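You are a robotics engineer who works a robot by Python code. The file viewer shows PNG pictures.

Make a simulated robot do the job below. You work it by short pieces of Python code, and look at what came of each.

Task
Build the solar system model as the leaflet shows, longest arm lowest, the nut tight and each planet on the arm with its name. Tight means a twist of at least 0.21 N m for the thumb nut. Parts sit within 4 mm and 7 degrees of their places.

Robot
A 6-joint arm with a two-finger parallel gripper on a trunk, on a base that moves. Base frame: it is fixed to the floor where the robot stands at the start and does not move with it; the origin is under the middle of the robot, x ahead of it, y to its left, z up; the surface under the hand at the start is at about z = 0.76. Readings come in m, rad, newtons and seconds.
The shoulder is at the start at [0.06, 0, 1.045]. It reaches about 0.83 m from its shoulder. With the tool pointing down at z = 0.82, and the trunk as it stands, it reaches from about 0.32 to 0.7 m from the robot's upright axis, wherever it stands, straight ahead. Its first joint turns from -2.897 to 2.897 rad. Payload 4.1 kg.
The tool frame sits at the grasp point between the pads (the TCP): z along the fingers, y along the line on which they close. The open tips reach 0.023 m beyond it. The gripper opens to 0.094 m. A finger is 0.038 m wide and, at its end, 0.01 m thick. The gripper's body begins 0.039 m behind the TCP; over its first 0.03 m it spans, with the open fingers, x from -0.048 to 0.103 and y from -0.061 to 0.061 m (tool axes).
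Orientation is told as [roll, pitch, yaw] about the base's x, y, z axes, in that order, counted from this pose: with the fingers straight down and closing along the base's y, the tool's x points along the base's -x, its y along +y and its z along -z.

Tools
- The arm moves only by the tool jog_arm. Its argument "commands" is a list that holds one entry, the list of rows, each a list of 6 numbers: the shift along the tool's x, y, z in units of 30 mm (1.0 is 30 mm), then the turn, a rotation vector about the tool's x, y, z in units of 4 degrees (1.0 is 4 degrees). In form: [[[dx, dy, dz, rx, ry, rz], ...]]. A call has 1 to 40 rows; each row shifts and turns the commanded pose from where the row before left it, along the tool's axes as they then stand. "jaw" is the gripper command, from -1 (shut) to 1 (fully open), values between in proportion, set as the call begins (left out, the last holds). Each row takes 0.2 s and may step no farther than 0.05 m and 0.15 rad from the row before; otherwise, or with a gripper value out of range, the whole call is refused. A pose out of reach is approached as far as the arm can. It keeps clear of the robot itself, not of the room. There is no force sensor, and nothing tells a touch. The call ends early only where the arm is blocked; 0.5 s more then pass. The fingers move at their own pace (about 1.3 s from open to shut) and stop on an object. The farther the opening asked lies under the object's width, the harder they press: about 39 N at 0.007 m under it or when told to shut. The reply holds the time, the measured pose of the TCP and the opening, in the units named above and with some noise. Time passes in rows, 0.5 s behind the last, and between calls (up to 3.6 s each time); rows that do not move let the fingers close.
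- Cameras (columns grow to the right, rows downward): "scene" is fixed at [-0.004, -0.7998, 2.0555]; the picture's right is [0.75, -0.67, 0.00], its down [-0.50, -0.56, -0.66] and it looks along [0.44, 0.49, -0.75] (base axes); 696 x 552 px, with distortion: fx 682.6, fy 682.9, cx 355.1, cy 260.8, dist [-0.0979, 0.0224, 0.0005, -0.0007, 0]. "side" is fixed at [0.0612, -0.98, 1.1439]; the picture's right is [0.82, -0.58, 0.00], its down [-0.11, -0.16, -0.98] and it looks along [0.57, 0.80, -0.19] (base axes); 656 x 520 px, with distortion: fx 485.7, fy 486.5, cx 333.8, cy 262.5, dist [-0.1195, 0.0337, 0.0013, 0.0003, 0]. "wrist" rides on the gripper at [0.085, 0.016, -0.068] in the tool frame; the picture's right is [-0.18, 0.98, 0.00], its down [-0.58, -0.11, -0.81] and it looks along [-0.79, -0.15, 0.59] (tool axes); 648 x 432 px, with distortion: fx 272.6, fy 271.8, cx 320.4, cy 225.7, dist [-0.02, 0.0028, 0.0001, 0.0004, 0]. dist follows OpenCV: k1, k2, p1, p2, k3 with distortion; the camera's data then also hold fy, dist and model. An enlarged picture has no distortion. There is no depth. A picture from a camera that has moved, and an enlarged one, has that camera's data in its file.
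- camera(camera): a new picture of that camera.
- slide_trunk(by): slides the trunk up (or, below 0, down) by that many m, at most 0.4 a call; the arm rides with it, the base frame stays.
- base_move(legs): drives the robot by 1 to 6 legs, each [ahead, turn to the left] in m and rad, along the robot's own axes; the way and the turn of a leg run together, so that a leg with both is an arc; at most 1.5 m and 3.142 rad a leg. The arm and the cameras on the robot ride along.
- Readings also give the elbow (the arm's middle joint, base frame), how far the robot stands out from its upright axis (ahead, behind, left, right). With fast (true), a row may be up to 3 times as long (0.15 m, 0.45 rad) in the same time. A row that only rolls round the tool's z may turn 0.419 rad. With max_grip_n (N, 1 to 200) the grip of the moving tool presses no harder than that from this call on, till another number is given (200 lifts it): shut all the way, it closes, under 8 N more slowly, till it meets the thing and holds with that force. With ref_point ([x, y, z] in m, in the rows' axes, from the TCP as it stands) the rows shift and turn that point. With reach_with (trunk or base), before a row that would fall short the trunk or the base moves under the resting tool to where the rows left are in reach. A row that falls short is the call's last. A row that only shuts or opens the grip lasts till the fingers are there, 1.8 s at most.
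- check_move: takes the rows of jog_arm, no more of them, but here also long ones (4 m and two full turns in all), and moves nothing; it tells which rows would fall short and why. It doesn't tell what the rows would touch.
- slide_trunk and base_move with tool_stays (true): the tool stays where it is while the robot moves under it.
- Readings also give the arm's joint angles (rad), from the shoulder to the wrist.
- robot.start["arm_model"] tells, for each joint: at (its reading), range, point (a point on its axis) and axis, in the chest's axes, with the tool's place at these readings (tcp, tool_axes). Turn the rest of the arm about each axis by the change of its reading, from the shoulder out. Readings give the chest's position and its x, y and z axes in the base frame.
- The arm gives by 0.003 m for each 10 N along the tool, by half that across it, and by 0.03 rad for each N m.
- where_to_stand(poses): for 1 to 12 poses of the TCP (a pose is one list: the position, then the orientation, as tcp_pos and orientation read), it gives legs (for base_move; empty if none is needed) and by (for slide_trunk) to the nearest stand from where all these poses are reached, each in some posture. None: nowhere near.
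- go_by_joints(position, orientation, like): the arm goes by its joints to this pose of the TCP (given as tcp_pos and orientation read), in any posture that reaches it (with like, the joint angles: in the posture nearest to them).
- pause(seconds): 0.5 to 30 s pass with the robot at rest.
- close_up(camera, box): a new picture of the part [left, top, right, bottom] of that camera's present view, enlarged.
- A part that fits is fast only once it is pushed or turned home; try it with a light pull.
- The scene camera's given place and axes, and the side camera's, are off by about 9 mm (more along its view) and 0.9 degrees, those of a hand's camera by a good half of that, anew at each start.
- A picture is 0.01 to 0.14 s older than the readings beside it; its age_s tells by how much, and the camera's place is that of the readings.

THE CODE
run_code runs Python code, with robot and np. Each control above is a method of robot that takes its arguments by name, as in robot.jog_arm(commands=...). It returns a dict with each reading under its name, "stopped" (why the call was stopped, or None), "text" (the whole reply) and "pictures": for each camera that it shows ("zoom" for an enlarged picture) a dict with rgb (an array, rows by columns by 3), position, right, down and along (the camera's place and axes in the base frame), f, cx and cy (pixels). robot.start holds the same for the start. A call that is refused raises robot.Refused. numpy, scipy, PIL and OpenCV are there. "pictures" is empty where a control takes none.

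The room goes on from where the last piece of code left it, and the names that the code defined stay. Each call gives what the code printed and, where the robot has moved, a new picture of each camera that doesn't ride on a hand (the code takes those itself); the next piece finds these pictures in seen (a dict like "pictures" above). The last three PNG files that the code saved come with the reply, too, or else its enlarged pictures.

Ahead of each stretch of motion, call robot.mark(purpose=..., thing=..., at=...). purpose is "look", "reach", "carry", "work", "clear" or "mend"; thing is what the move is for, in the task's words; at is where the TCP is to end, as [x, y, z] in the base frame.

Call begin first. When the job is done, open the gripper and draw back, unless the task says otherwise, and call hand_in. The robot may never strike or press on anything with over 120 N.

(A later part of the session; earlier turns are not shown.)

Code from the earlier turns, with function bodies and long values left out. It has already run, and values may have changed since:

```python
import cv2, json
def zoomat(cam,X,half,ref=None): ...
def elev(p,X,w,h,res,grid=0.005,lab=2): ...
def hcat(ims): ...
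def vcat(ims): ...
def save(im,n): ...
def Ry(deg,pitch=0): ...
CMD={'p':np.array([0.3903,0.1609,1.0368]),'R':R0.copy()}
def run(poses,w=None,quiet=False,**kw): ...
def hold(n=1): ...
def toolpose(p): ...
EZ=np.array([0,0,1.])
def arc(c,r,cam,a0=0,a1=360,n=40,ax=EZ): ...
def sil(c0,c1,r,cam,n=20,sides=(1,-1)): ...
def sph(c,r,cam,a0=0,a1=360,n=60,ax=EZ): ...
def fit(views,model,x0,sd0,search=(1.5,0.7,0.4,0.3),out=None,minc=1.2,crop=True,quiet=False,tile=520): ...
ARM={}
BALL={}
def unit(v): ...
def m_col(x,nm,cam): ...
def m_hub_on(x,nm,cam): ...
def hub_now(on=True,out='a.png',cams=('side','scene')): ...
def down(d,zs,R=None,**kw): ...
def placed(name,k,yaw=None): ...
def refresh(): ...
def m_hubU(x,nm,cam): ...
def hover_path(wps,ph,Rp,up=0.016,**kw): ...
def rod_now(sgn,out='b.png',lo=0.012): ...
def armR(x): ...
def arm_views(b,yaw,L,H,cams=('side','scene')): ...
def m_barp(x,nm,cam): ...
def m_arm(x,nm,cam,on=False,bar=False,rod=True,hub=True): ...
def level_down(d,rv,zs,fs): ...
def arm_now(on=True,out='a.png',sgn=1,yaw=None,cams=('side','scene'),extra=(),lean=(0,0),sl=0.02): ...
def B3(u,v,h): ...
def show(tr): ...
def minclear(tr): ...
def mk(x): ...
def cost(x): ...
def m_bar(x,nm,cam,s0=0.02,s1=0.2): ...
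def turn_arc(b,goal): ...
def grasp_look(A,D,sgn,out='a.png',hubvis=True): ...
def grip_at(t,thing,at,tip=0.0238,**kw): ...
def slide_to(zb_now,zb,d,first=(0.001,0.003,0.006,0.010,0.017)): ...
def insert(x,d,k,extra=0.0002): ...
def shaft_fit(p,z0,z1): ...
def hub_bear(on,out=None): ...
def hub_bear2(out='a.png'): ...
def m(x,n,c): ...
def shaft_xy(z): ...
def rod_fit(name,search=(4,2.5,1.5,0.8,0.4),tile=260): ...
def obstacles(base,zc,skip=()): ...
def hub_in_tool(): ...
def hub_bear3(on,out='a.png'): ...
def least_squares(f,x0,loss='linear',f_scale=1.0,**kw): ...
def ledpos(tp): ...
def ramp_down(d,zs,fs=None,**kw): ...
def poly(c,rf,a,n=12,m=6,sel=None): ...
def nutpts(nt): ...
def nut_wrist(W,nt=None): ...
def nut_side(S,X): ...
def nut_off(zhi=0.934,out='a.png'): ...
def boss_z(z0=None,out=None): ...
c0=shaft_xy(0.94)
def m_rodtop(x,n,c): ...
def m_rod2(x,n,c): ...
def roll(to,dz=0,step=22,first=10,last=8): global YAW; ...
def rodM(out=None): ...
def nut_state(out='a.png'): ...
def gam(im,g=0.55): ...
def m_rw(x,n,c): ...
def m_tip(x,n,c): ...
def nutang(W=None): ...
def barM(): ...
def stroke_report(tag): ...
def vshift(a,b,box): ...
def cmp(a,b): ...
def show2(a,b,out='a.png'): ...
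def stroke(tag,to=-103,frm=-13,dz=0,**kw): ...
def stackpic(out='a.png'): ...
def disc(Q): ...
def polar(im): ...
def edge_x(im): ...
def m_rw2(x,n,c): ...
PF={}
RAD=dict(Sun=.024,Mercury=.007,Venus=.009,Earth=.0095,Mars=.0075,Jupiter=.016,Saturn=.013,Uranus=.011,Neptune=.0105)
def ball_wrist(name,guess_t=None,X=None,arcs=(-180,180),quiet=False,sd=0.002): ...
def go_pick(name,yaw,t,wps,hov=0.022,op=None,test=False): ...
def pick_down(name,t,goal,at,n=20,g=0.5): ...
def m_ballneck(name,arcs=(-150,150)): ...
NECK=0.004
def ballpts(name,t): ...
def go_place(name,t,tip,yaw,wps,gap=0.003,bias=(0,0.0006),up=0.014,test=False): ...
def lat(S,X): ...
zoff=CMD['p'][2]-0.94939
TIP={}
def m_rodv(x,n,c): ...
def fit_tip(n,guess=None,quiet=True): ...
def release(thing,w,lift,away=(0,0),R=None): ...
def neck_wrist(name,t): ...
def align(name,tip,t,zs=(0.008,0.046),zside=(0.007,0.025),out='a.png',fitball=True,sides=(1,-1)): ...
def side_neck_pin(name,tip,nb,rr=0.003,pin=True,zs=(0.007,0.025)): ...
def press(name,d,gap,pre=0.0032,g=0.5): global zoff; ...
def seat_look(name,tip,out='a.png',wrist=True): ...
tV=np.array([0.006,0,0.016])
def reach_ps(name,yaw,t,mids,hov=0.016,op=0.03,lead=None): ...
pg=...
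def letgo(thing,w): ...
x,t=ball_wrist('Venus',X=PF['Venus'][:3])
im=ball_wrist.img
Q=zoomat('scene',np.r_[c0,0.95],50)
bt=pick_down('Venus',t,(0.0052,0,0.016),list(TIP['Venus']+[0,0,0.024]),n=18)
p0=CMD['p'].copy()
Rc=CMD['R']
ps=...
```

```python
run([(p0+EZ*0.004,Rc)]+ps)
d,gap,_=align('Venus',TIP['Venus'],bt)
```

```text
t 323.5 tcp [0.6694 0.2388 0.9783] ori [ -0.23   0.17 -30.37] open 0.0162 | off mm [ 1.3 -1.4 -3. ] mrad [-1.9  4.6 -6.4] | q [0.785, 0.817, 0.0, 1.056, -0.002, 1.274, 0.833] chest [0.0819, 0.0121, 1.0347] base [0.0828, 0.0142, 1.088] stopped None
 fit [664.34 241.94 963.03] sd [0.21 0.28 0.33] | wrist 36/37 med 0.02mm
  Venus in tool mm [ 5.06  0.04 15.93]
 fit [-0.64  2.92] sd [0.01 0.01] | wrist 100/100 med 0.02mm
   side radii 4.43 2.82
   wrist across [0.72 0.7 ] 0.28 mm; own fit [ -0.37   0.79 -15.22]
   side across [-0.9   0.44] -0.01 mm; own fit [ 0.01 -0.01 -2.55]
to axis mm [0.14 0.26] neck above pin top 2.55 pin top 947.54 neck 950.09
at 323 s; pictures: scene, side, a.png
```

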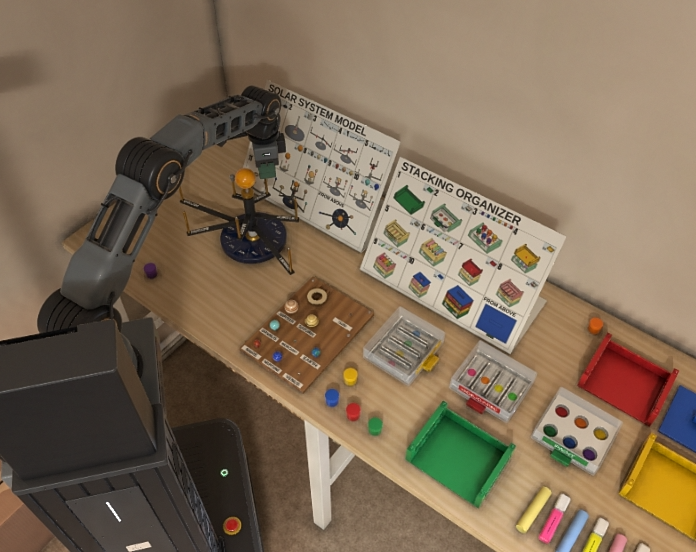

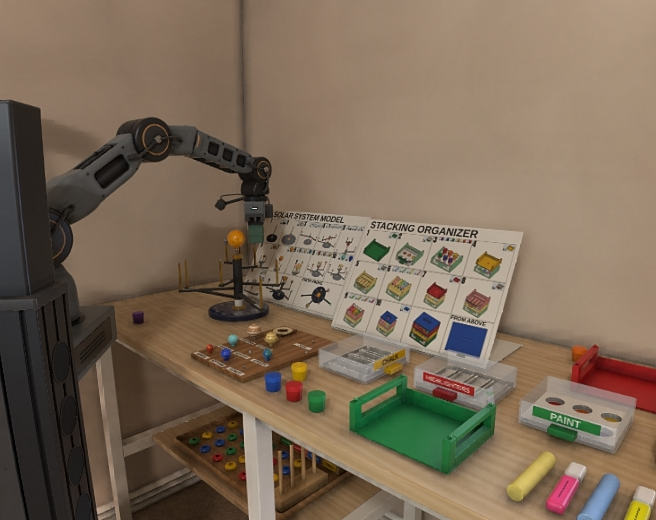

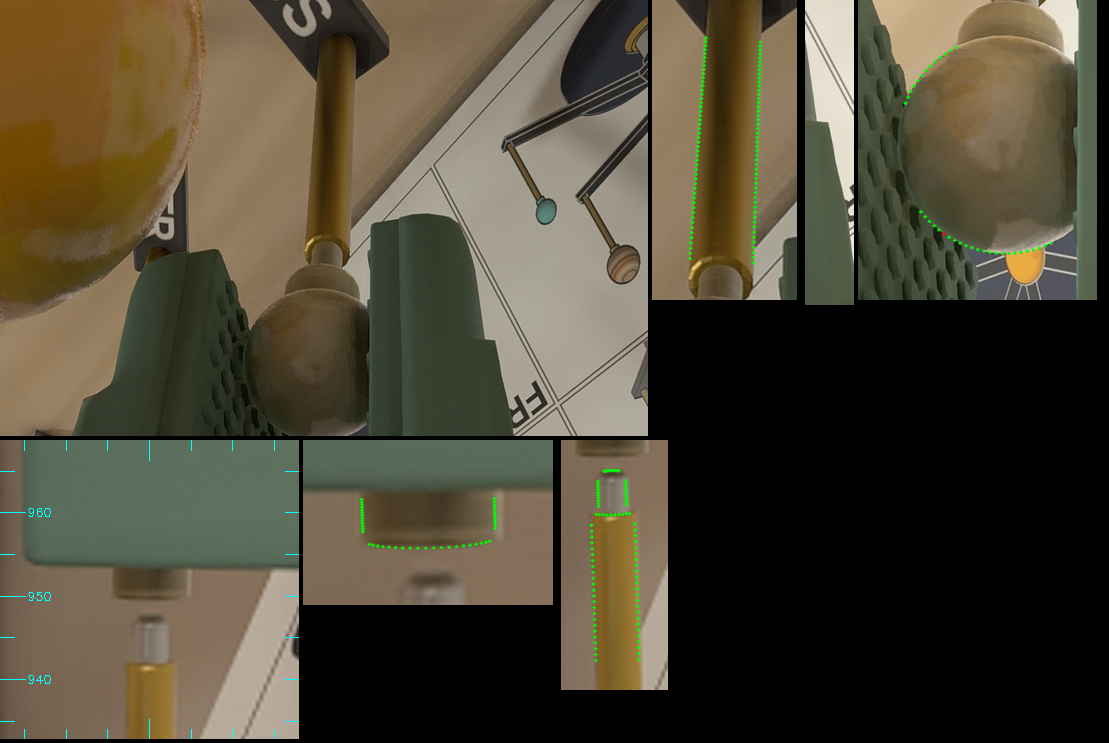

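```python
def press_pull(name,d,gap,pre=0.0032,pull=0.0015):
    tip=TIP[name];ims=[]
    def look():
        S=zoomat('side',tip,22);ims.append(gam(elev(S,tip-EZ*0.002,0.026,0.026,0.00006,grid=0.001,lab=5),0.7))
        S,A2,B2=side_neck_pin(name,tip,np.r_[tip[:2],align.top-0.0055],0.00295,False,(0.008,0.025))
        print('  neck z %.2f, shoulder %.2f, if free %.2f, across %.2f'%(A2[2]*1000,(align.top-0.0055)*1000,(CMD['p'][2]-zoff)*1000,(A2-B2)@lat(S,tip)*1000));return A2[2]
    press(name,d,gap,pre);z1=look();ok=z1-(align.top-0.0055)<0.0005
    if ok:
        T=z1-(CMD['p'][2]-zoff)+pull;ramp_down([0,0],[-T*f for f in(0.4,0.8,1)]);z2=look()
    W=zoomat('wrist',tip,70);save(hcat(ims+[gam(W['rgb'],0.75)]),'a.png')
    BALL[name]=(tip+EZ*(-0.0056+NECK+RAD[name]),RAD[name]+(0.003 if name=='Saturn' else 0));return ok
press_pull('Venus',d,gap)
```

```text
t 324.8 tcp [0.6689 0.2393 0.9707] ori [ -0.17   0.06 -30.37] open 0.0162 | off mm [ 0.7 -1.1  0.4] mrad [-2.1  2.4 -6.4] | q [0.785, 0.824, 0.0, 1.068, -0.002, 1.251, 0.833] chest [0.0818, 0.012, 1.0348] base [0.0827, 0.0142, 1.086] stopped None
   side radii 4.42 2.78
  neck z 942.04, shoulder 942.04, if free 939.04, across 0.04
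t 325.7 tcp [0.6688 0.2393 0.9709] ori [ -0.23   0.17 -30.37] open 0.0162 | off mm [ 0.6 -1.1 -3.9] mrad [-1.9  4.6 -6.4] | q [0.785, 0.824, 0.0, 1.066, -0.002, 1.257, 0.833] chest [0.082, 0.0121, 1.0347] base [0.0827, 0.0142, 1.088] stopped None
   side radii 4.33 2.76
  neck z 942.18, shoulder 942.04, if free 943.54, across 0.05
at 326 s; pictures: scene, side, a.png
```

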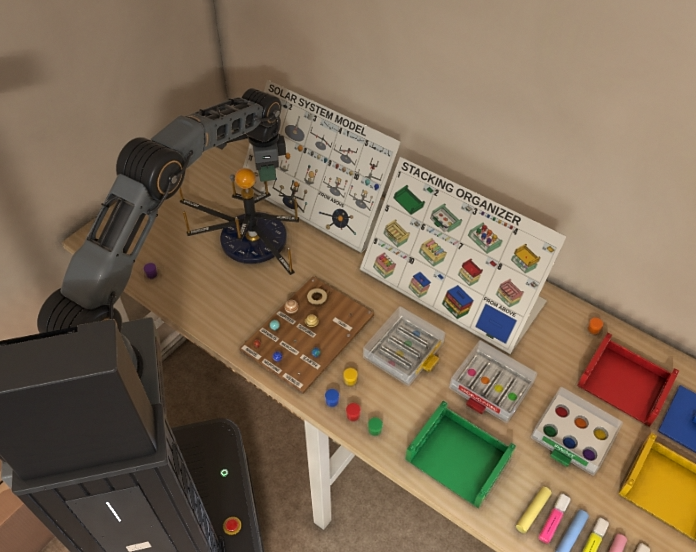

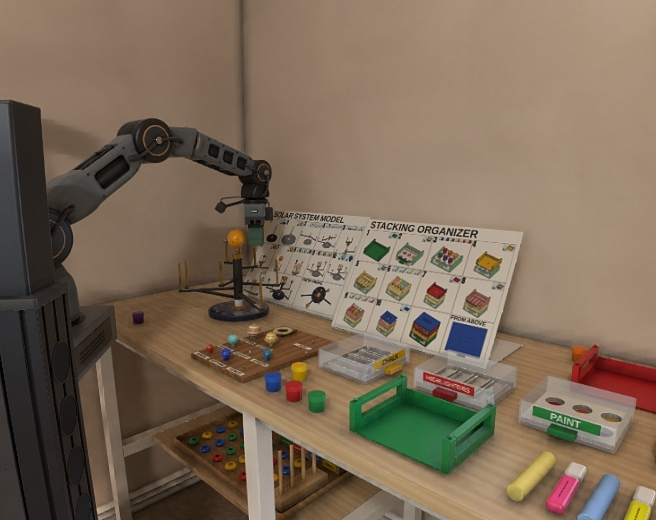

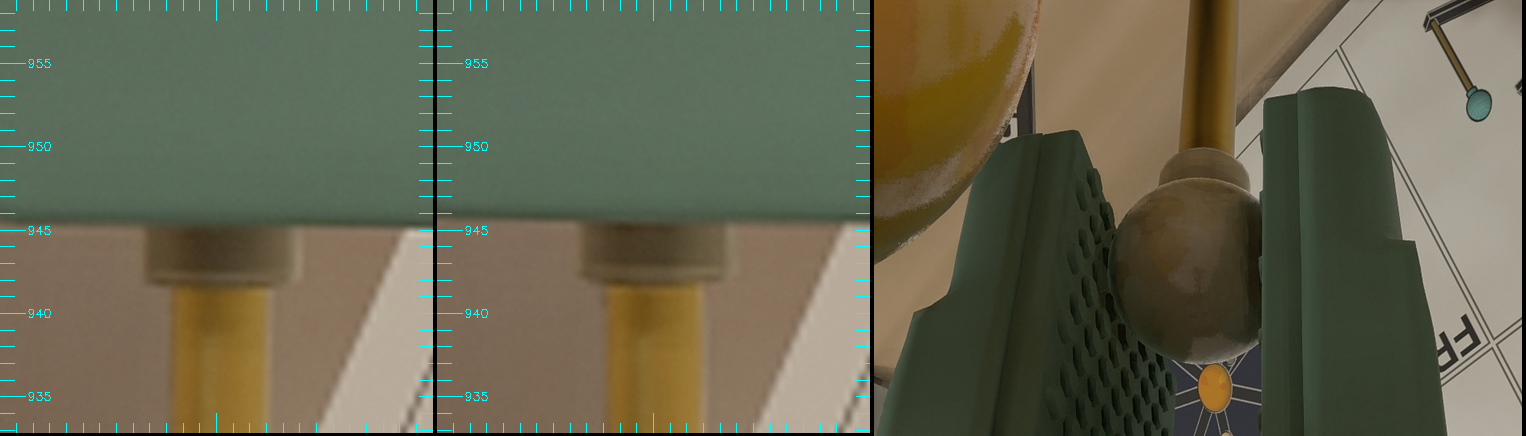

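```python
def rod_wrist(W,name,tip,t,quiet=False):
    "rod and held neck in one wrist picture; gives pin top minus neck foot in the base frame"
    a,R=toolpose(W);Lr=ARM[name]['H']-0.0110;r=RAD[name]
    def m(x,n,c):
        s=np.array(x[:3])-EZ*0.0055
        return sil(s-EZ*0.002,s-EZ*(Lr-0.001),0.00297,c,40)+arc(s-EZ*Lr,0.00297,c,-80,80,24)+arc(s,0.00297,c,-95,95,24)+sil(s+EZ*0.0005,s+EZ*0.003,0.002,c,5)
    x=fit([W],m,tip,[.002,.002,.002],search=(2,1.2,0.6,0.3),minc=0.6,tile=430,quiet=quiet);i1=fit.img
    def m2(x,n,c):
        b=np.array(x[:3]);nb=b-EZ*(r+NECK)
        return sph(b,r-0.00003,c,-150,150,90)+arc(nb,0.00465,c,-70,70,20)
    y=fit([W],m2,a+R@t,[.0005,.0005,.0005],search=(1,0.6,0.3),minc=0.6,tile=430,quiet=quiet);rod_wrist.img=hcat([i1,fit.img])
    dd=x-(y-EZ*(r+NECK));print('  pin top - neck foot mm',np.round(dd*1000,2),'ball in tool',np.round(R.T@(y-a)*1000,2));return dd,x
dd,x=rod_wrist(align.W,'Venus',TIP['Venus'],bt);save(rod_wrist.img,'a.png')
tE=np.array([0.003,0,0.0155])
p0=CMD['p'].copy();Rc=CMD['R']
ps,pg=reach_ps('Earth',-30,tE,lambda ph,Rp:[(p0+EZ*0.028,Rc),(np.array([0.665,0.17,1.003]),Rc),(np.array([0.59,0.02,0.975]),Rp),(np.r_[ph[:2]+[0.018,0.03],0.895],Rp)],op=0.027)
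```

```text
fit [663.99 242.76 949.7 ] sd [0.1  0.11 0.23] | wrist 126/138 med 0.05mm
 fit [664.19 242.11 963.17] sd [0.15 0.18 0.28] | wrist 38/39 med 0.04mm
  pin top - neck foot mm [-0.21  0.65 -0.47] ball in tool [ 5.27  0.11 15.79]
18 rows
IK err 0.0000 qmin [0.78 0.47 0.   1.04 0.   0.56 0.04] qmax [1.57 0.81 0.   1.88 0.   1.31 0.83]
  near: fingers-Venus 3.9@0, fingers-Earth 4.1@18, fingers-Sun 9.9@0, fingers-Venus arm 13.2@0, fingers-table 19.3@18
[0.668 0.24  0.986][0.668 0.231 1.   ][0.666 0.2   1.003][0.659 0.159 1.001][0.64  0.121 0.994][0.622 0.083 0.987][0.603 0.046 0.98 ][0.584 0.009 0.968][ 0.566 -0.024  0.948][ 0.548 -0.057  0.928][ 0.53  -0.09   0.907][ 0.513 -0.121  0.884][ 0.503 -0.137  0.861][ 0.502 -0.139  0.841][ 0.502 -0.139  0.832][ 0.502 -0.139  0.825][ 0.502 -0.139  0.82 ][ 0.502 -0.139  0.818]
at 326 s; pictures: a.png
```

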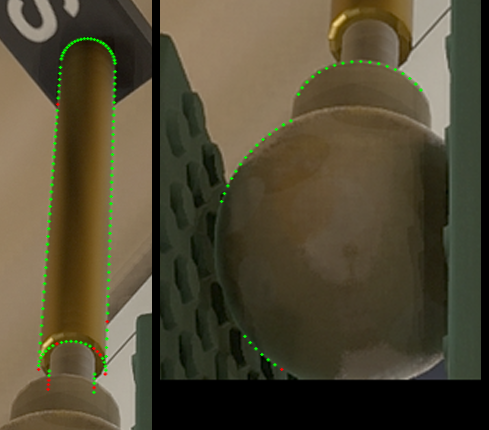

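```python
WV=align.W
def rod_wrist(W,name,tip,t,gap0,sdz=0.0007,quiet=False,rin=0.0024,Lr=None,top=True):
    "rod and held neck in one wrist picture; gives pin top minus neck foot in the base frame"
    a,R=toolpose(W);Lr=ARM[name]['H']-0.0110 if Lr is None else Lr;r=RAD[name]
    def m2(x,n,c):
        b=np.array(x[:3]);nb=b-EZ*(r+NECK)
        return sph(b,r-0.00003,c,-150,150,90)+arc(nb,0.00465,c,-70,70,20)
    y=fit([W],m2,a+R@t,[.0002,.0002,.0002],search=(1,0.6,0.3),minc=0.6,tile=430,quiet=quiet);i2=fit.img;nb=y-EZ*(r+NECK)
    def m(x,n,c):
        s=np.array(x[:3])-EZ*0.0055
        return sil(s-EZ*0.002,s-EZ*(Lr-0.001),x[3],c,40)+arc(s-EZ*Lr,x[3],c,-80,80,24)+(arc(s,rin,c,-80,80,24) if top else [])
    x=fit([W],m,[nb[0],nb[1],nb[2]-gap0,0.00295],[.002,.002,sdz,.0001],search=(2,1.2,0.6,0.3),minc=0.6,tile=430,quiet=quiet);rod_wrist.img=hcat([fit.img,i2])
    dd=x[:3]-nb;print('  pin top - neck foot mm',np.round(dd*1000,2),'ball in tool',np.round(R.T@(y-a)*1000,2));return dd,x
dd,x=rod_wrist(WV,'Venus',TIP['Venus'],bt,0.00255,sdz=0.00001,top=False);i=rod_wrist.img
dd,x=rod_wrist(WV,'Venus',TIP['Venus'],bt,0.00255,sdz=0.002)
save(hcat([i,rod_wrist.img,cv2.resize(gam(WV['rgb'][200:320,270:390]),None,fx=3.5,fy=3.5,interpolation=cv2.INTER_CUBIC)]),'a.png')
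```

```text
fit [664.18 242.13 963.19] sd [0.08 0.1  0.14] | wrist 39/39 med 0.05mm
 fit [664.58 242.12 947.64   2.95] sd [0.03 0.03 0.01 0.01] | wrist 104/104 med 0.03mm
  pin top - neck foot mm [ 0.4  -0.01 -2.55] ball in tool [ 5.29  0.12 15.76]
 fit [664.18 242.13 963.19] sd [0.08 0.1  0.14] | wrist 39/39 med 0.05mm
 fit [664.32 242.38 948.33   2.93] sd [0.11 0.11 0.23 0.01] | wrist 121/128 med 0.03mm
  pin top - neck foot mm [ 0.14  0.25 -1.86] ball in tool [ 5.29  0.12 15.76]
at 326 s; pictures: a.png
```

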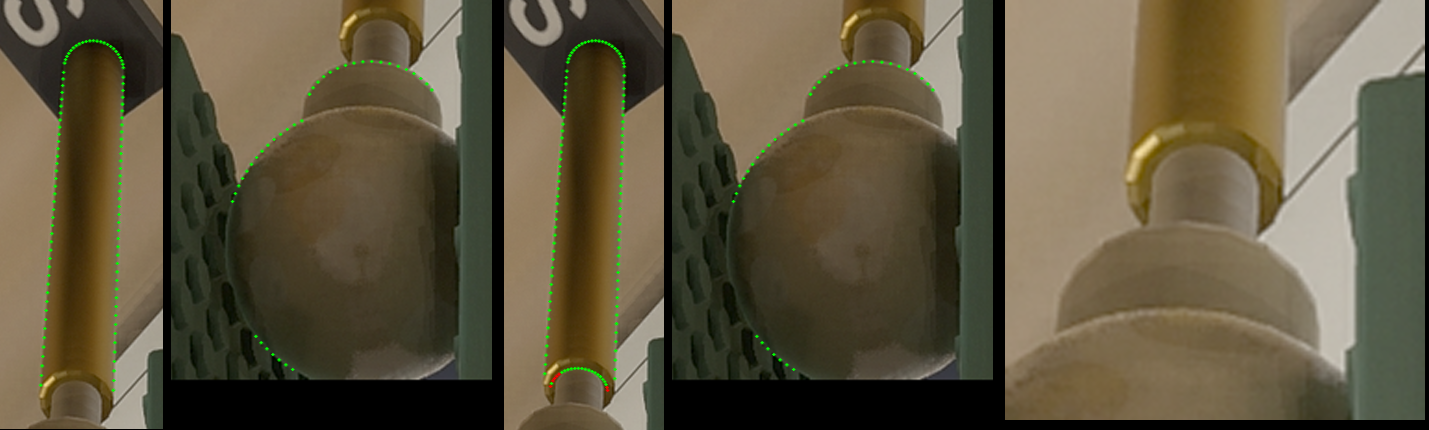

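```python
SV=align.S;neckV=align.neck;btV=bt.copy()
letgo('Venus',0.027)
robot.mark(purpose='reach',thing='Earth',at=[float(v) for v in pg])
run([(p0+EZ*0.005,Rc)]+ps)
x,t=ball_wrist('Earth',X=PF['Earth'][:3]);im=ball_wrist.img
Q=zoomat('scene',np.r_[c0,0.95],50);S=zoomat('side',np.r_[c0,0.95],40);save(hcat([im,Q['rgb'][:,100:600],S['rgb'][:,50:600]]),'a.png')
```

```text
t 330.5 tcp [ 0.5007 -0.1389  0.8168] ori [  0.     0.17 -30.19] open 0.0272 | off mm [-0.9  0.3 -1.1] mrad [ 1.5  2.6 -3.4] | q [1.569, 0.679, 0.0, 1.878, -0.002, 0.585, 0.047] chest [0.0819, 0.012, 1.0347] base [0.0827, 0.0142, 1.088] stopped None
 fit [ 499.35 -137.74  785.34] sd [0.08 0.08 0.12] | wrist 90/90 med 0.01mm
  Earth in tool mm [ 1.45 -0.4  31.33]
at 331 s; pictures: scene, side, a.png
```

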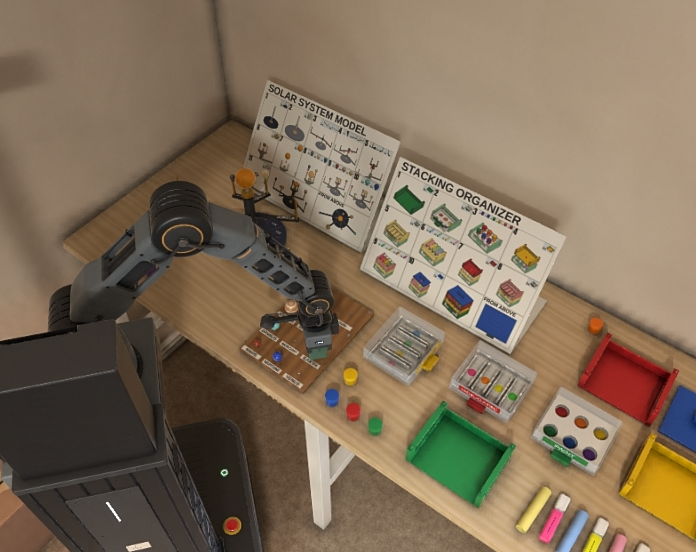

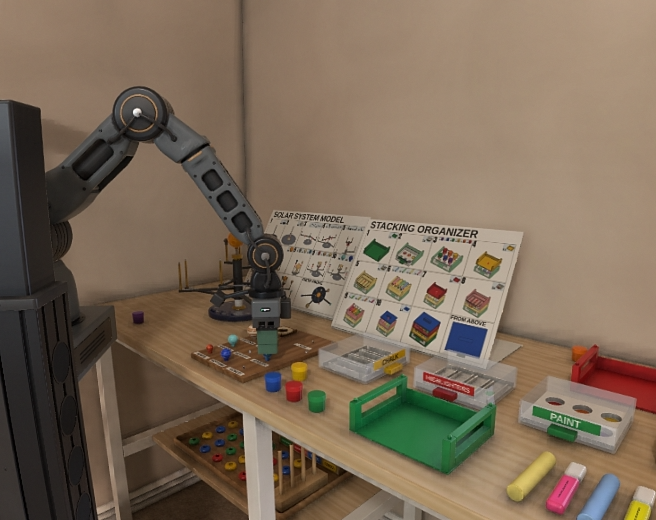

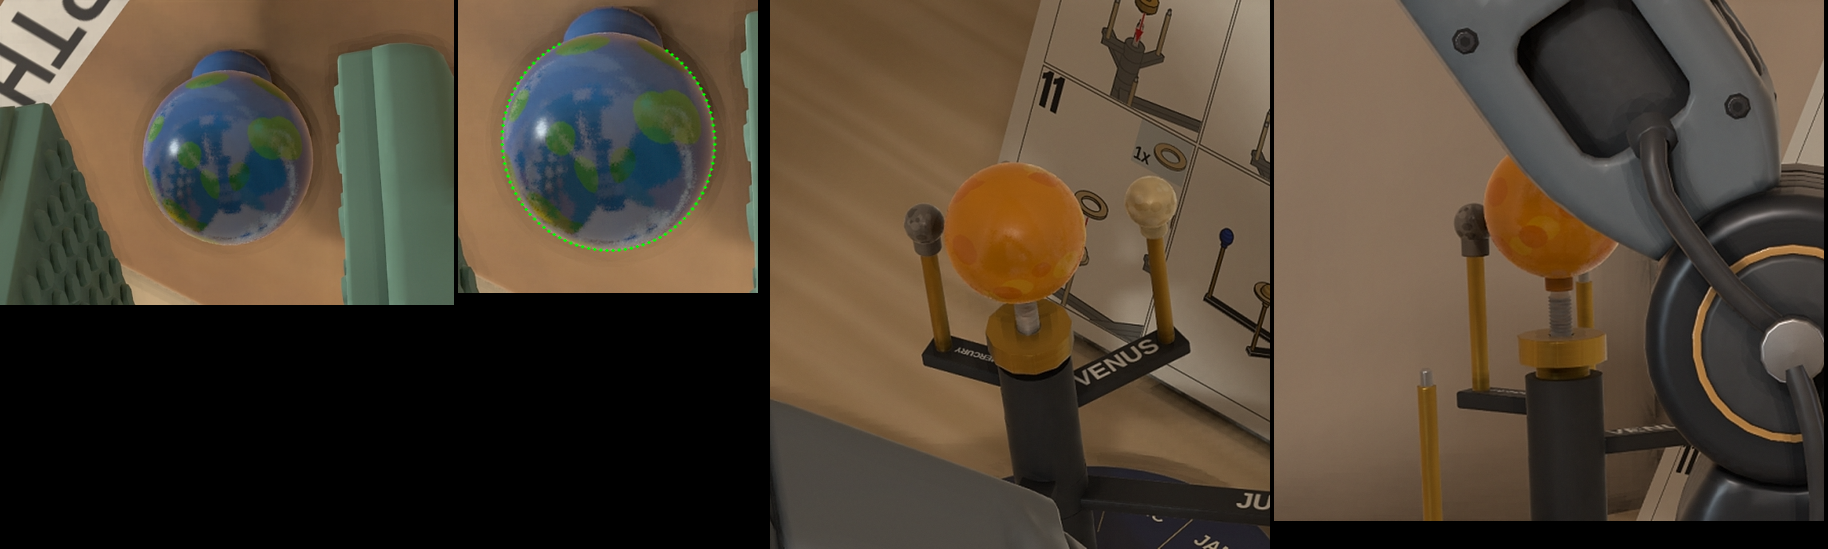

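```python
bt=pick_down('Earth',t,(0.0017,0,0.0155),list(TIP['Earth']+[0,0,0.024]),n=18)
x=neck_wrist('Earth',bt);save(hcat([ball_wrist.img,fit.img]),'a.png')
p0=CMD['p'].copy();Rc=CMD['R']
ps=go_place('Earth',bt*[1,0,1],TIP['Earth'],-30,lambda ph,Rp:[(p0+EZ*0.055,Rc),(np.array([0.60,0.03,0.975]),Rp),(np.array([0.675,0.21,1.022]),Rp),(np.r_[ph[:2]+[0.018,-0.015],1.02],Rp),(np.r_[ph[:2],1.0],Rp)],up=0.012,test=True)
```

```text
t 332.8 tcp [ 0.5015 -0.1393  0.8009] ori [ -0.06   0.11 -30.37] open 0.0174 | off mm [-0.1  0.2 -1.2] mrad [ 0.1  2.2 -6.4] | q [1.571, 0.717, 0.0, 1.871, -0.002, 0.555, 0.047] chest [0.0819, 0.0121, 1.0347] base [0.0827, 0.0142, 1.088] stopped None
 fit [ 499.75 -137.72  784.46] sd [0.2  0.27 0.31] | wrist 37/38 med 0.01mm
  Earth in tool mm [ 1.42  0.11 16.29]
  lean of the axis in tool mrad [-6.  7.]
20 rows [0.6483 0.3077 0.9731]
IK err 0.0000 qmin [0.67 0.49 0.   0.88 0.   0.58 0.04] qmax [1.57 0.85 0.   1.88 0.   1.41 0.95]
  near: held-Earth arm 5.7@19, fingers-Earth arm 13.4@19, held-table 16.6@0, fingers-Sun 20.2@13, fingers-table 23.4@0, body-Sun 24.6@19, held-Venus 27.2@13, fingers-Mercury 27.3@19
[ 0.502 -0.139  0.814][ 0.502 -0.139  0.837][ 0.508 -0.128  0.864][ 0.527 -0.096  0.887][ 0.545 -0.064  0.91 ][ 0.564 -0.032  0.932][0.583 0.001 0.955][0.601 0.034 0.975][0.618 0.073 0.986][0.634 0.112 0.996][0.65  0.151 1.007][0.667 0.19  1.017][0.673 0.231 1.021][0.668 0.275 1.02 ][0.658 0.299 1.01 ][0.649 0.307 0.995][0.648 0.308 0.985][0.648 0.308 0.979][0.648 0.308 0.975][0.648 0.308 0.973]
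at 333 s; pictures: scene, side, a.png
```

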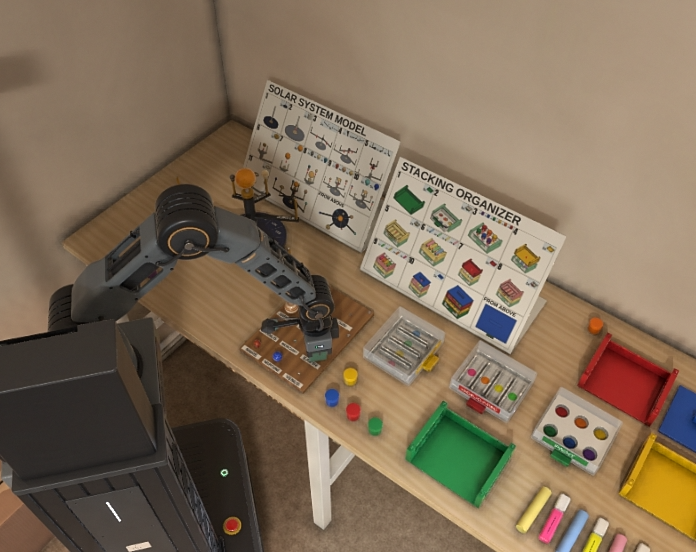

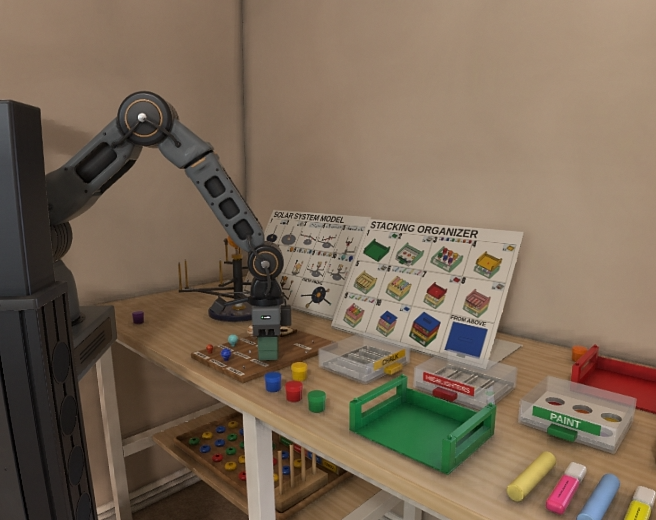

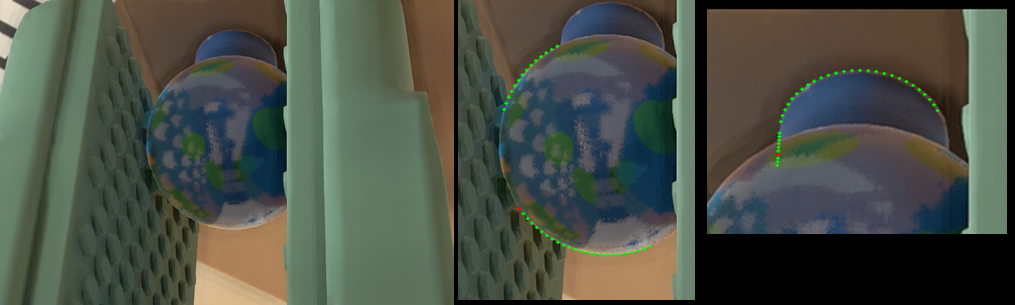

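```python
run([(p0+EZ*0.004,Rc)]+ps)
W=zoomat('wrist',TIP['Earth']-EZ*0.012,85)
dd,x=rod_wrist(W,'Earth',TIP['Earth'],bt,0.0025,sdz=0.002);i=rod_wrist.img
dd2,x=rod_wrist(W,'Earth',TIP['Earth'],bt,0.0025,sdz=0.00001,top=False,quiet=True)
S=zoomat('side',TIP['Earth']+EZ*0.01,28)
save(vcat([hcat([gam(W['rgb'],0.75),i]),hcat([gam(elev(S,TIP['Earth']+EZ*0.01,0.08,0.06,0.00012),0.7),gam(elev(SV,TIP['Venus']+EZ*0.005,0.08,0.05,0.00012),0.7)])]),'a.png')
```

```text
t 337.3 tcp [0.6483 0.3083 0.9715] ori [ -0.17   0.11 -30.37] open 0.0174 | off mm [ 0.   0.6 -1.6] mrad [-1.6  3.2 -6.4] | q [0.665, 0.846, 0.0, 1.026, 0.002, 1.271, 0.951] chest [0.0819, 0.0121, 1.0347] base [0.0827, 0.0143, 1.088] stopped None
 fit [647.06 308.75 954.81] sd [0.08 0.09 0.14] | wrist 39/41 med 0.05mm
 fit [647.29 309.12 939.87   2.96] sd [0.11 0.1  0.21 0.02] | wrist 109/128 med 0.03mm
  pin top - neck foot mm [ 0.23  0.37 -1.44] ball in tool [ 1.3   0.06 16.3 ]
  pin top - neck foot mm [ 0.63 -0.03 -2.5 ] ball in tool [ 1.3   0.06 16.3 ]
at 337 s; pictures: scene, side, a.png
```

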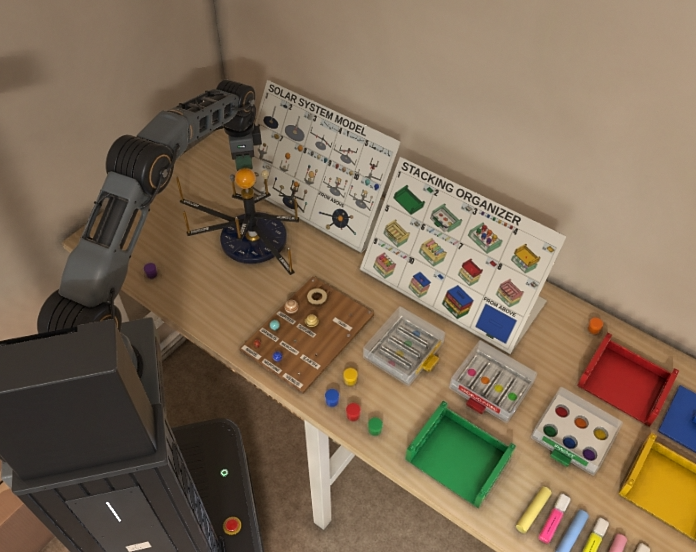

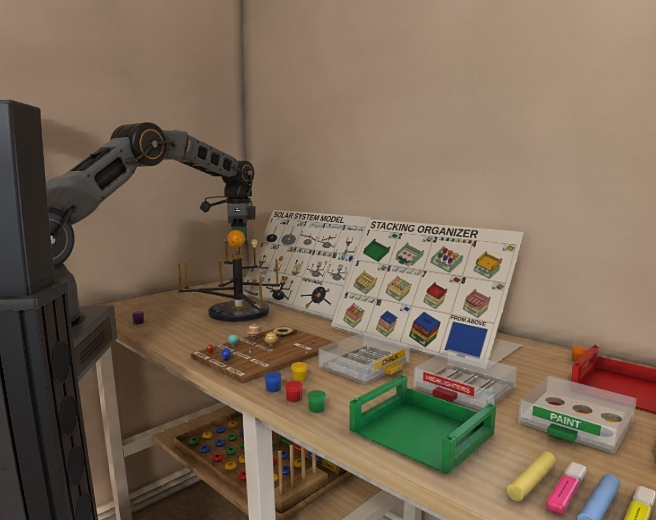

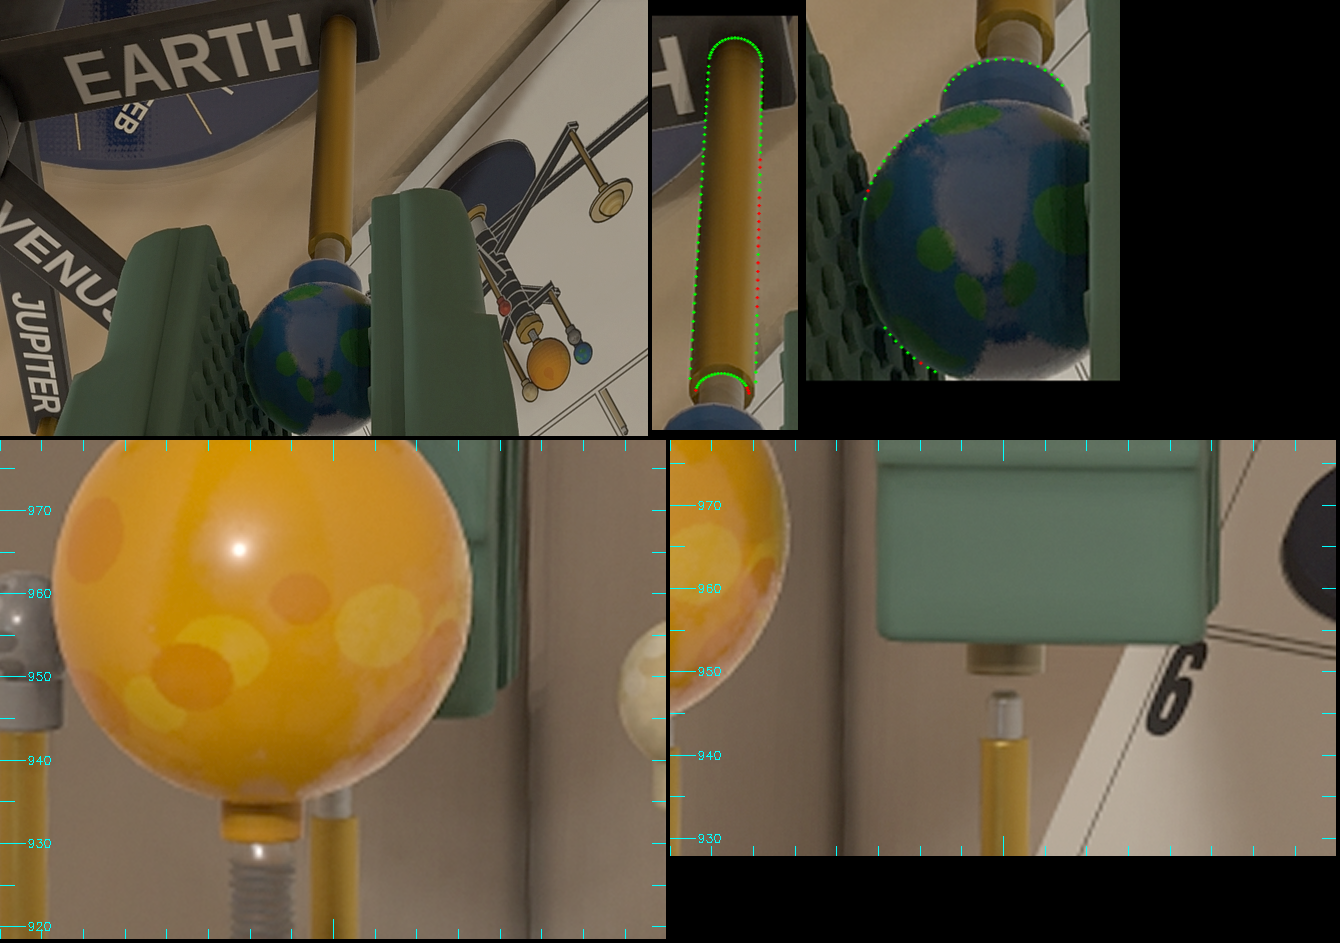

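```python
align.top=0.9385;align.neck=0.9385+0.00225
press('Earth',dd[:2],0.00225);seat_look('Earth',TIP['Earth'])
```

```text
t 338.6 tcp [0.6493 0.3068 0.9631] ori [  0.06   0.   -30.37] open 0.0174 | off mm [ 0.9 -1.1  0.8] mrad [ 0.9 -0.5 -6.4] | q [0.665, 0.853, 0.0, 1.037, 0.0, 1.25, 0.951] chest [0.0817, 0.012, 1.0348] base [0.0827, 0.0142, 1.088] stopped None
neck would be at 930.00 if free; shoulder at 933.20
at 339 s; pictures: scene, side, a.png
```

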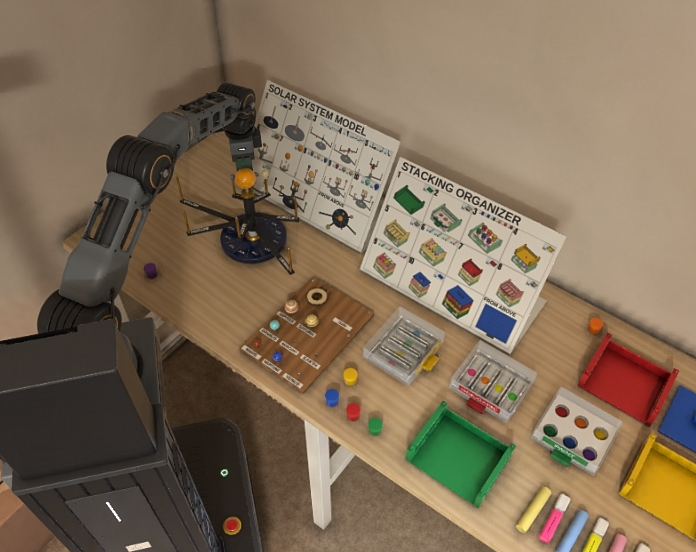

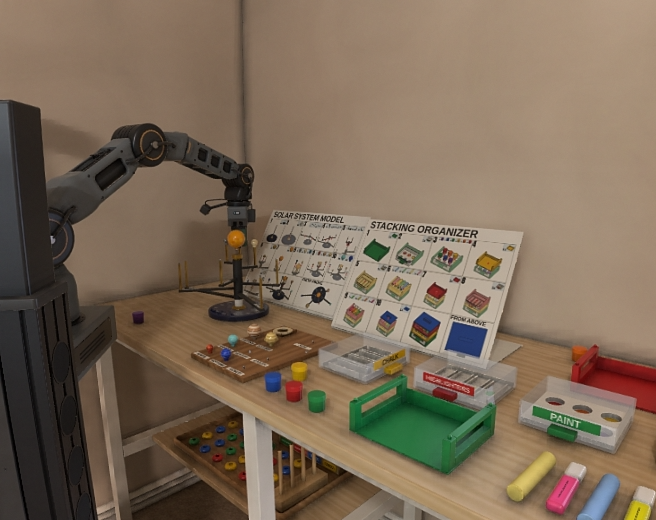

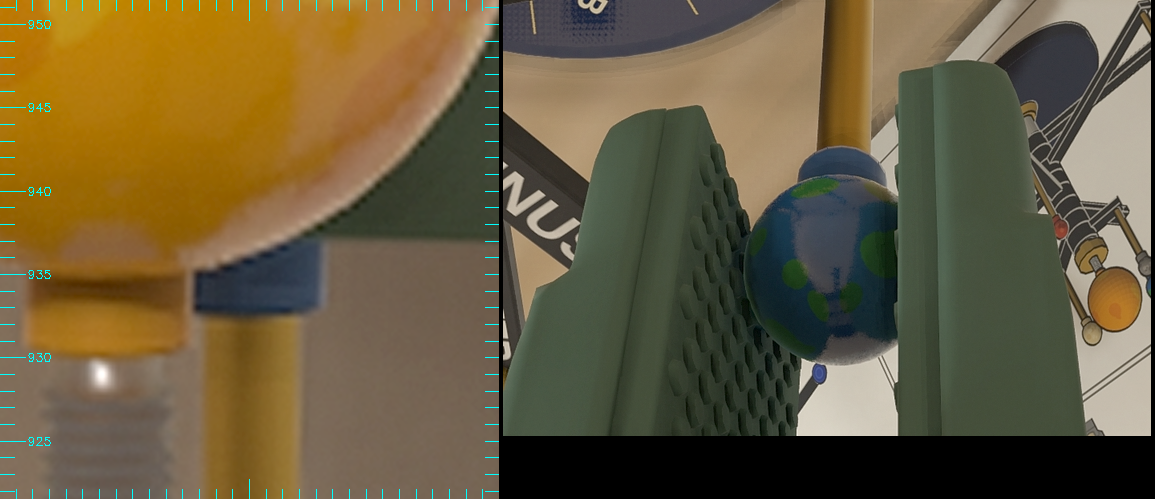

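```python
ramp_down([0,0],[-0.0018,-0.0036,-0.0045]);seat_look('Earth',TIP['Earth'])
BALL['Earth']=(TIP['Earth']+EZ*(-0.0056+NECK+0.0095),0.0095)
tMa=np.array([0.004,0,0.0165])
p0=CMD['p'].copy();Rc=CMD['R']
ps,pg=reach_ps('Mars',-30,tMa,lambda ph,Rp:[(p0+[0.001,0.002,0.05],Rc),(np.array([0.62,0.27,1.045]),Rc),(np.array([0.55,0.17,1.025]),Rp),(np.r_[ph[:2]+[0.022,0.033],0.90],Rp)],op=0.026)
```

```text
t 339.4 tcp [0.6493 0.3065 0.9635] ori [ -0.06   0.17 -30.25] open 0.0174 | off mm [ 0.9 -1.4 -3.3] mrad [ 0.6  3.1 -4.4] | q [0.665, 0.853, 0.0, 1.035, 0.0, 1.255, 0.951] chest [0.082, 0.0122, 1.0346] base [0.0827, 0.0142, 1.088] stopped None
neck would be at 934.50 if free; shoulder at 933.20
19 rows
IK err 0.0000 qmin [0.66 0.22 0.   0.97 0.   0.31 0.21] qmax [1.4  0.84 0.   2.32 0.   1.37 0.95]
  near: fingers-Earth 2.7@0, fingers-Mars 5.7@19, fingers-Earth arm 13.4@0, fingers-Uranus 16.6@19, fingers-Neptune 17.3@19, fingers-table 18.1@19, fingers-Sun 20.7@5, body-Sun 22.6@0, fingers-Mercury 23.4@0, fingers-Venus 28.5@0, fingers-Mercury arm 29.0@0
[0.649 0.308 0.978][0.649 0.309 1.001][0.64  0.297 1.026][0.618 0.267 1.042][0.594 0.233 1.038][0.57  0.198 1.031][0.547 0.165 1.02 ][0.527 0.134 0.999][0.508 0.103 0.976][0.488 0.073 0.954][0.469 0.042 0.931][0.45  0.011 0.909][ 0.431 -0.017  0.884][ 0.421 -0.032  0.86 ][ 0.42  -0.034  0.84 ][ 0.42  -0.034  0.831][ 0.42  -0.034  0.824][ 0.42  -0.034  0.819][ 0.42  -0.034  0.817]
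at 339 s; pictures: scene, side, a.png
```

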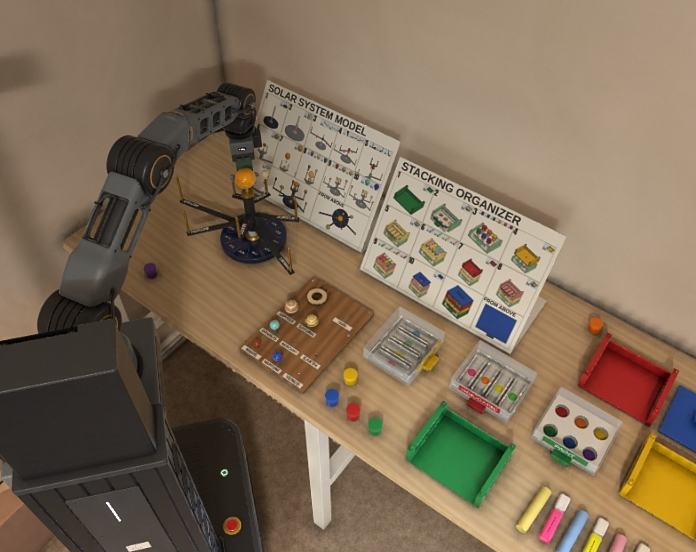

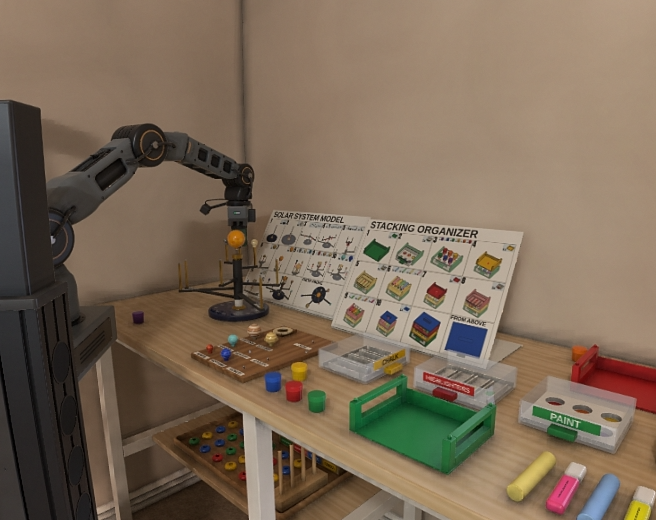

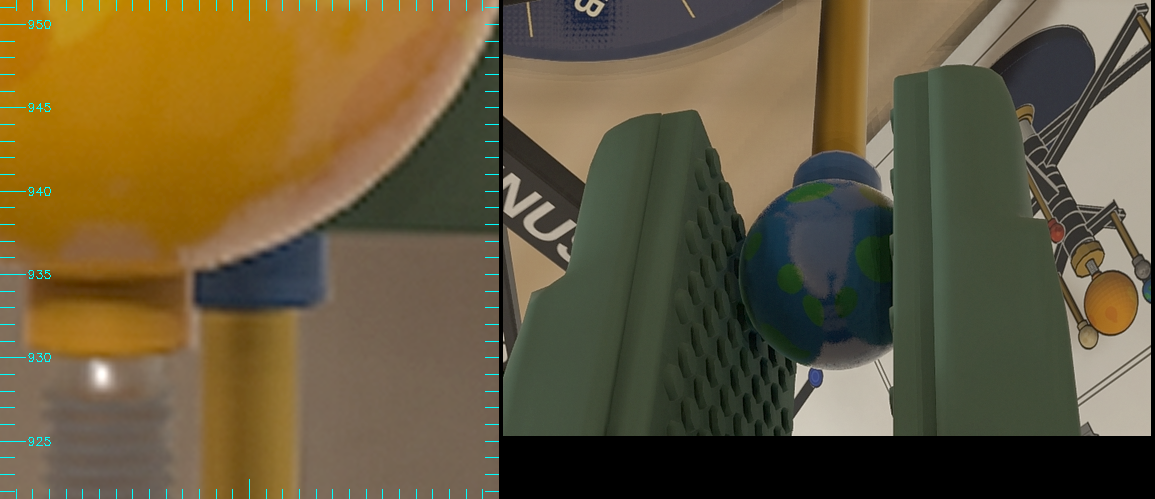

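```python
letgo('Earth',0.027);seat_look('Earth',TIP['Earth'])
```

```text
neck would be at 934.50 if free; shoulder at 933.20
at 340 s; pictures: scene, side, a.png
```

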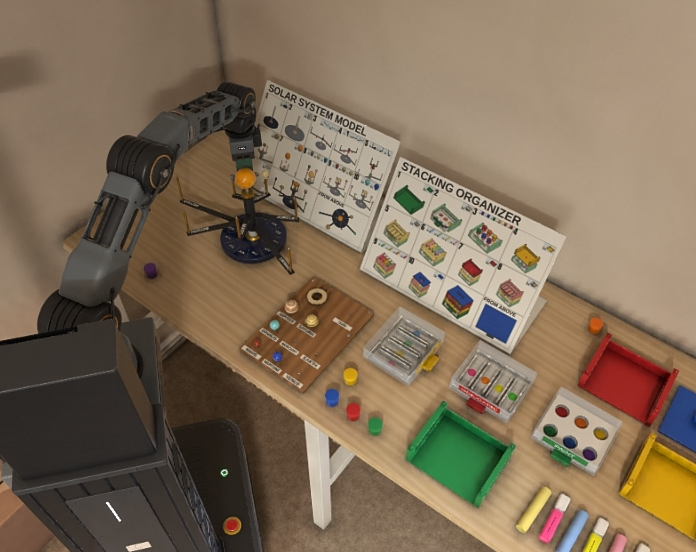

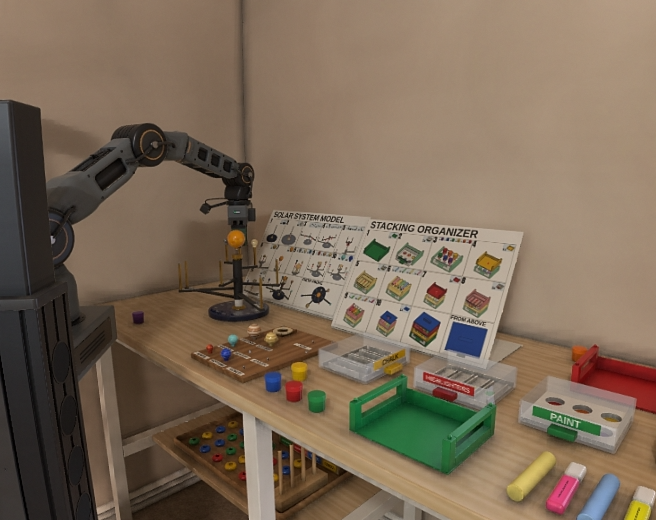

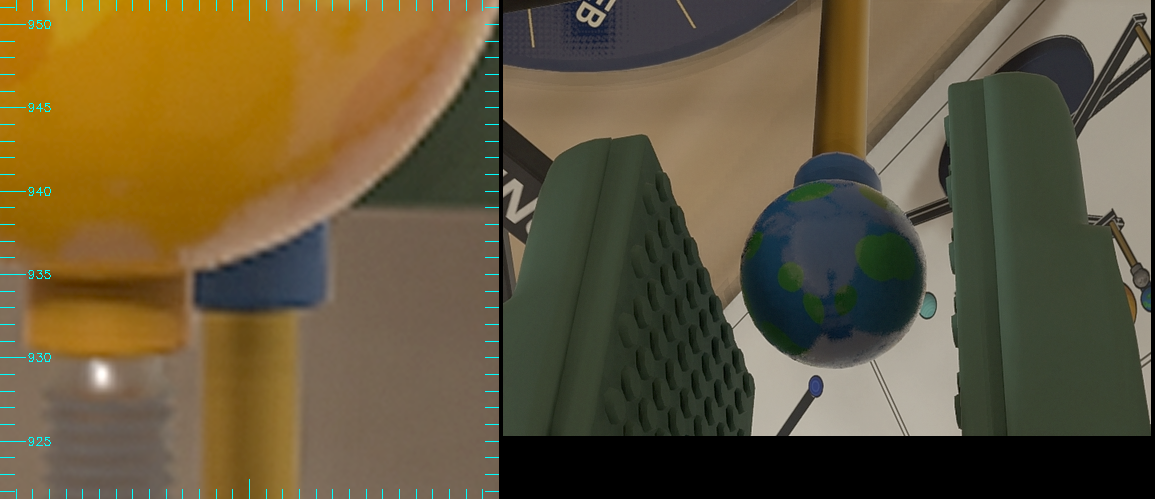

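```python
robot.mark(purpose='reach',thing='Mars',at=[float(v) for v in pg])
run([(p0+EZ*0.005,Rc)]+ps)
x,t=ball_wrist('Mars',X=PF['Mars'][:3]);im=ball_wrist.img
Q=zoomat('scene',np.r_[c0,0.95],50);S=zoomat('side',np.r_[c0,0.95],40);save(hcat([im,Q['rgb'][:,100:600],S['rgb'][:,50:600]]),'a.png')
tiles=[]
for n in('Mars','Jupiter','Uranus'): fit_tip(n,TIP[n],quiet=False);tiles.append(fit.img)
save(hcat(tiles),'b.png')
```

```text
t 344.5 tcp [ 0.4191 -0.0348  0.8132] ori [ -0.06   0.17 -30.25] open 0.0274 | off mm [-0.7 -0.8 -3.5] mrad [ 0.6  3.1 -4.4] | q [1.398, 0.476, 0.0, 2.318, -0.003, 0.351, 0.22] chest [0.0819, 0.0121, 1.0347] base [0.0827, 0.0142, 1.088] stopped None
 fit [416.18 -33.24 782.42] sd [0.1  0.1  0.16] | wrist 89/90 med 0.04mm
  Mars in tool mm [ 2.65 -0.29 31.09]
 fit [538.54 188.77 931.33] sd [0.79 1.43 1.62] | side 0/0 med -1.00mm; scene 80/84 med 0.11mm
Mars [538.5 188.8 931.3] L 92.7 (91.2) dir -141.2 (goal -140.4) dz 1.8
 fit [687.88 159.8  921.03] sd [0.05 0.08 0.05] | side 82/84 med 0.08mm; scene 80/84 med 0.09mm
Jupiter [687.9 159.8 921. ] L 116.2 (116.3) dir -48.5 (goal -46.7) dz -0.0
 fit [585.73  55.96 903.05] sd [0.04 0.07 0.05] | side 82/84 med 0.06mm; scene 77/84 med 0.16mm
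Uranus [585.7  56.  903.1] L 192.5 (191.8) dir -97.5 (goal -96.2) dz 0.1
at 345 s; pictures: scene, side, a.png, b.png
```

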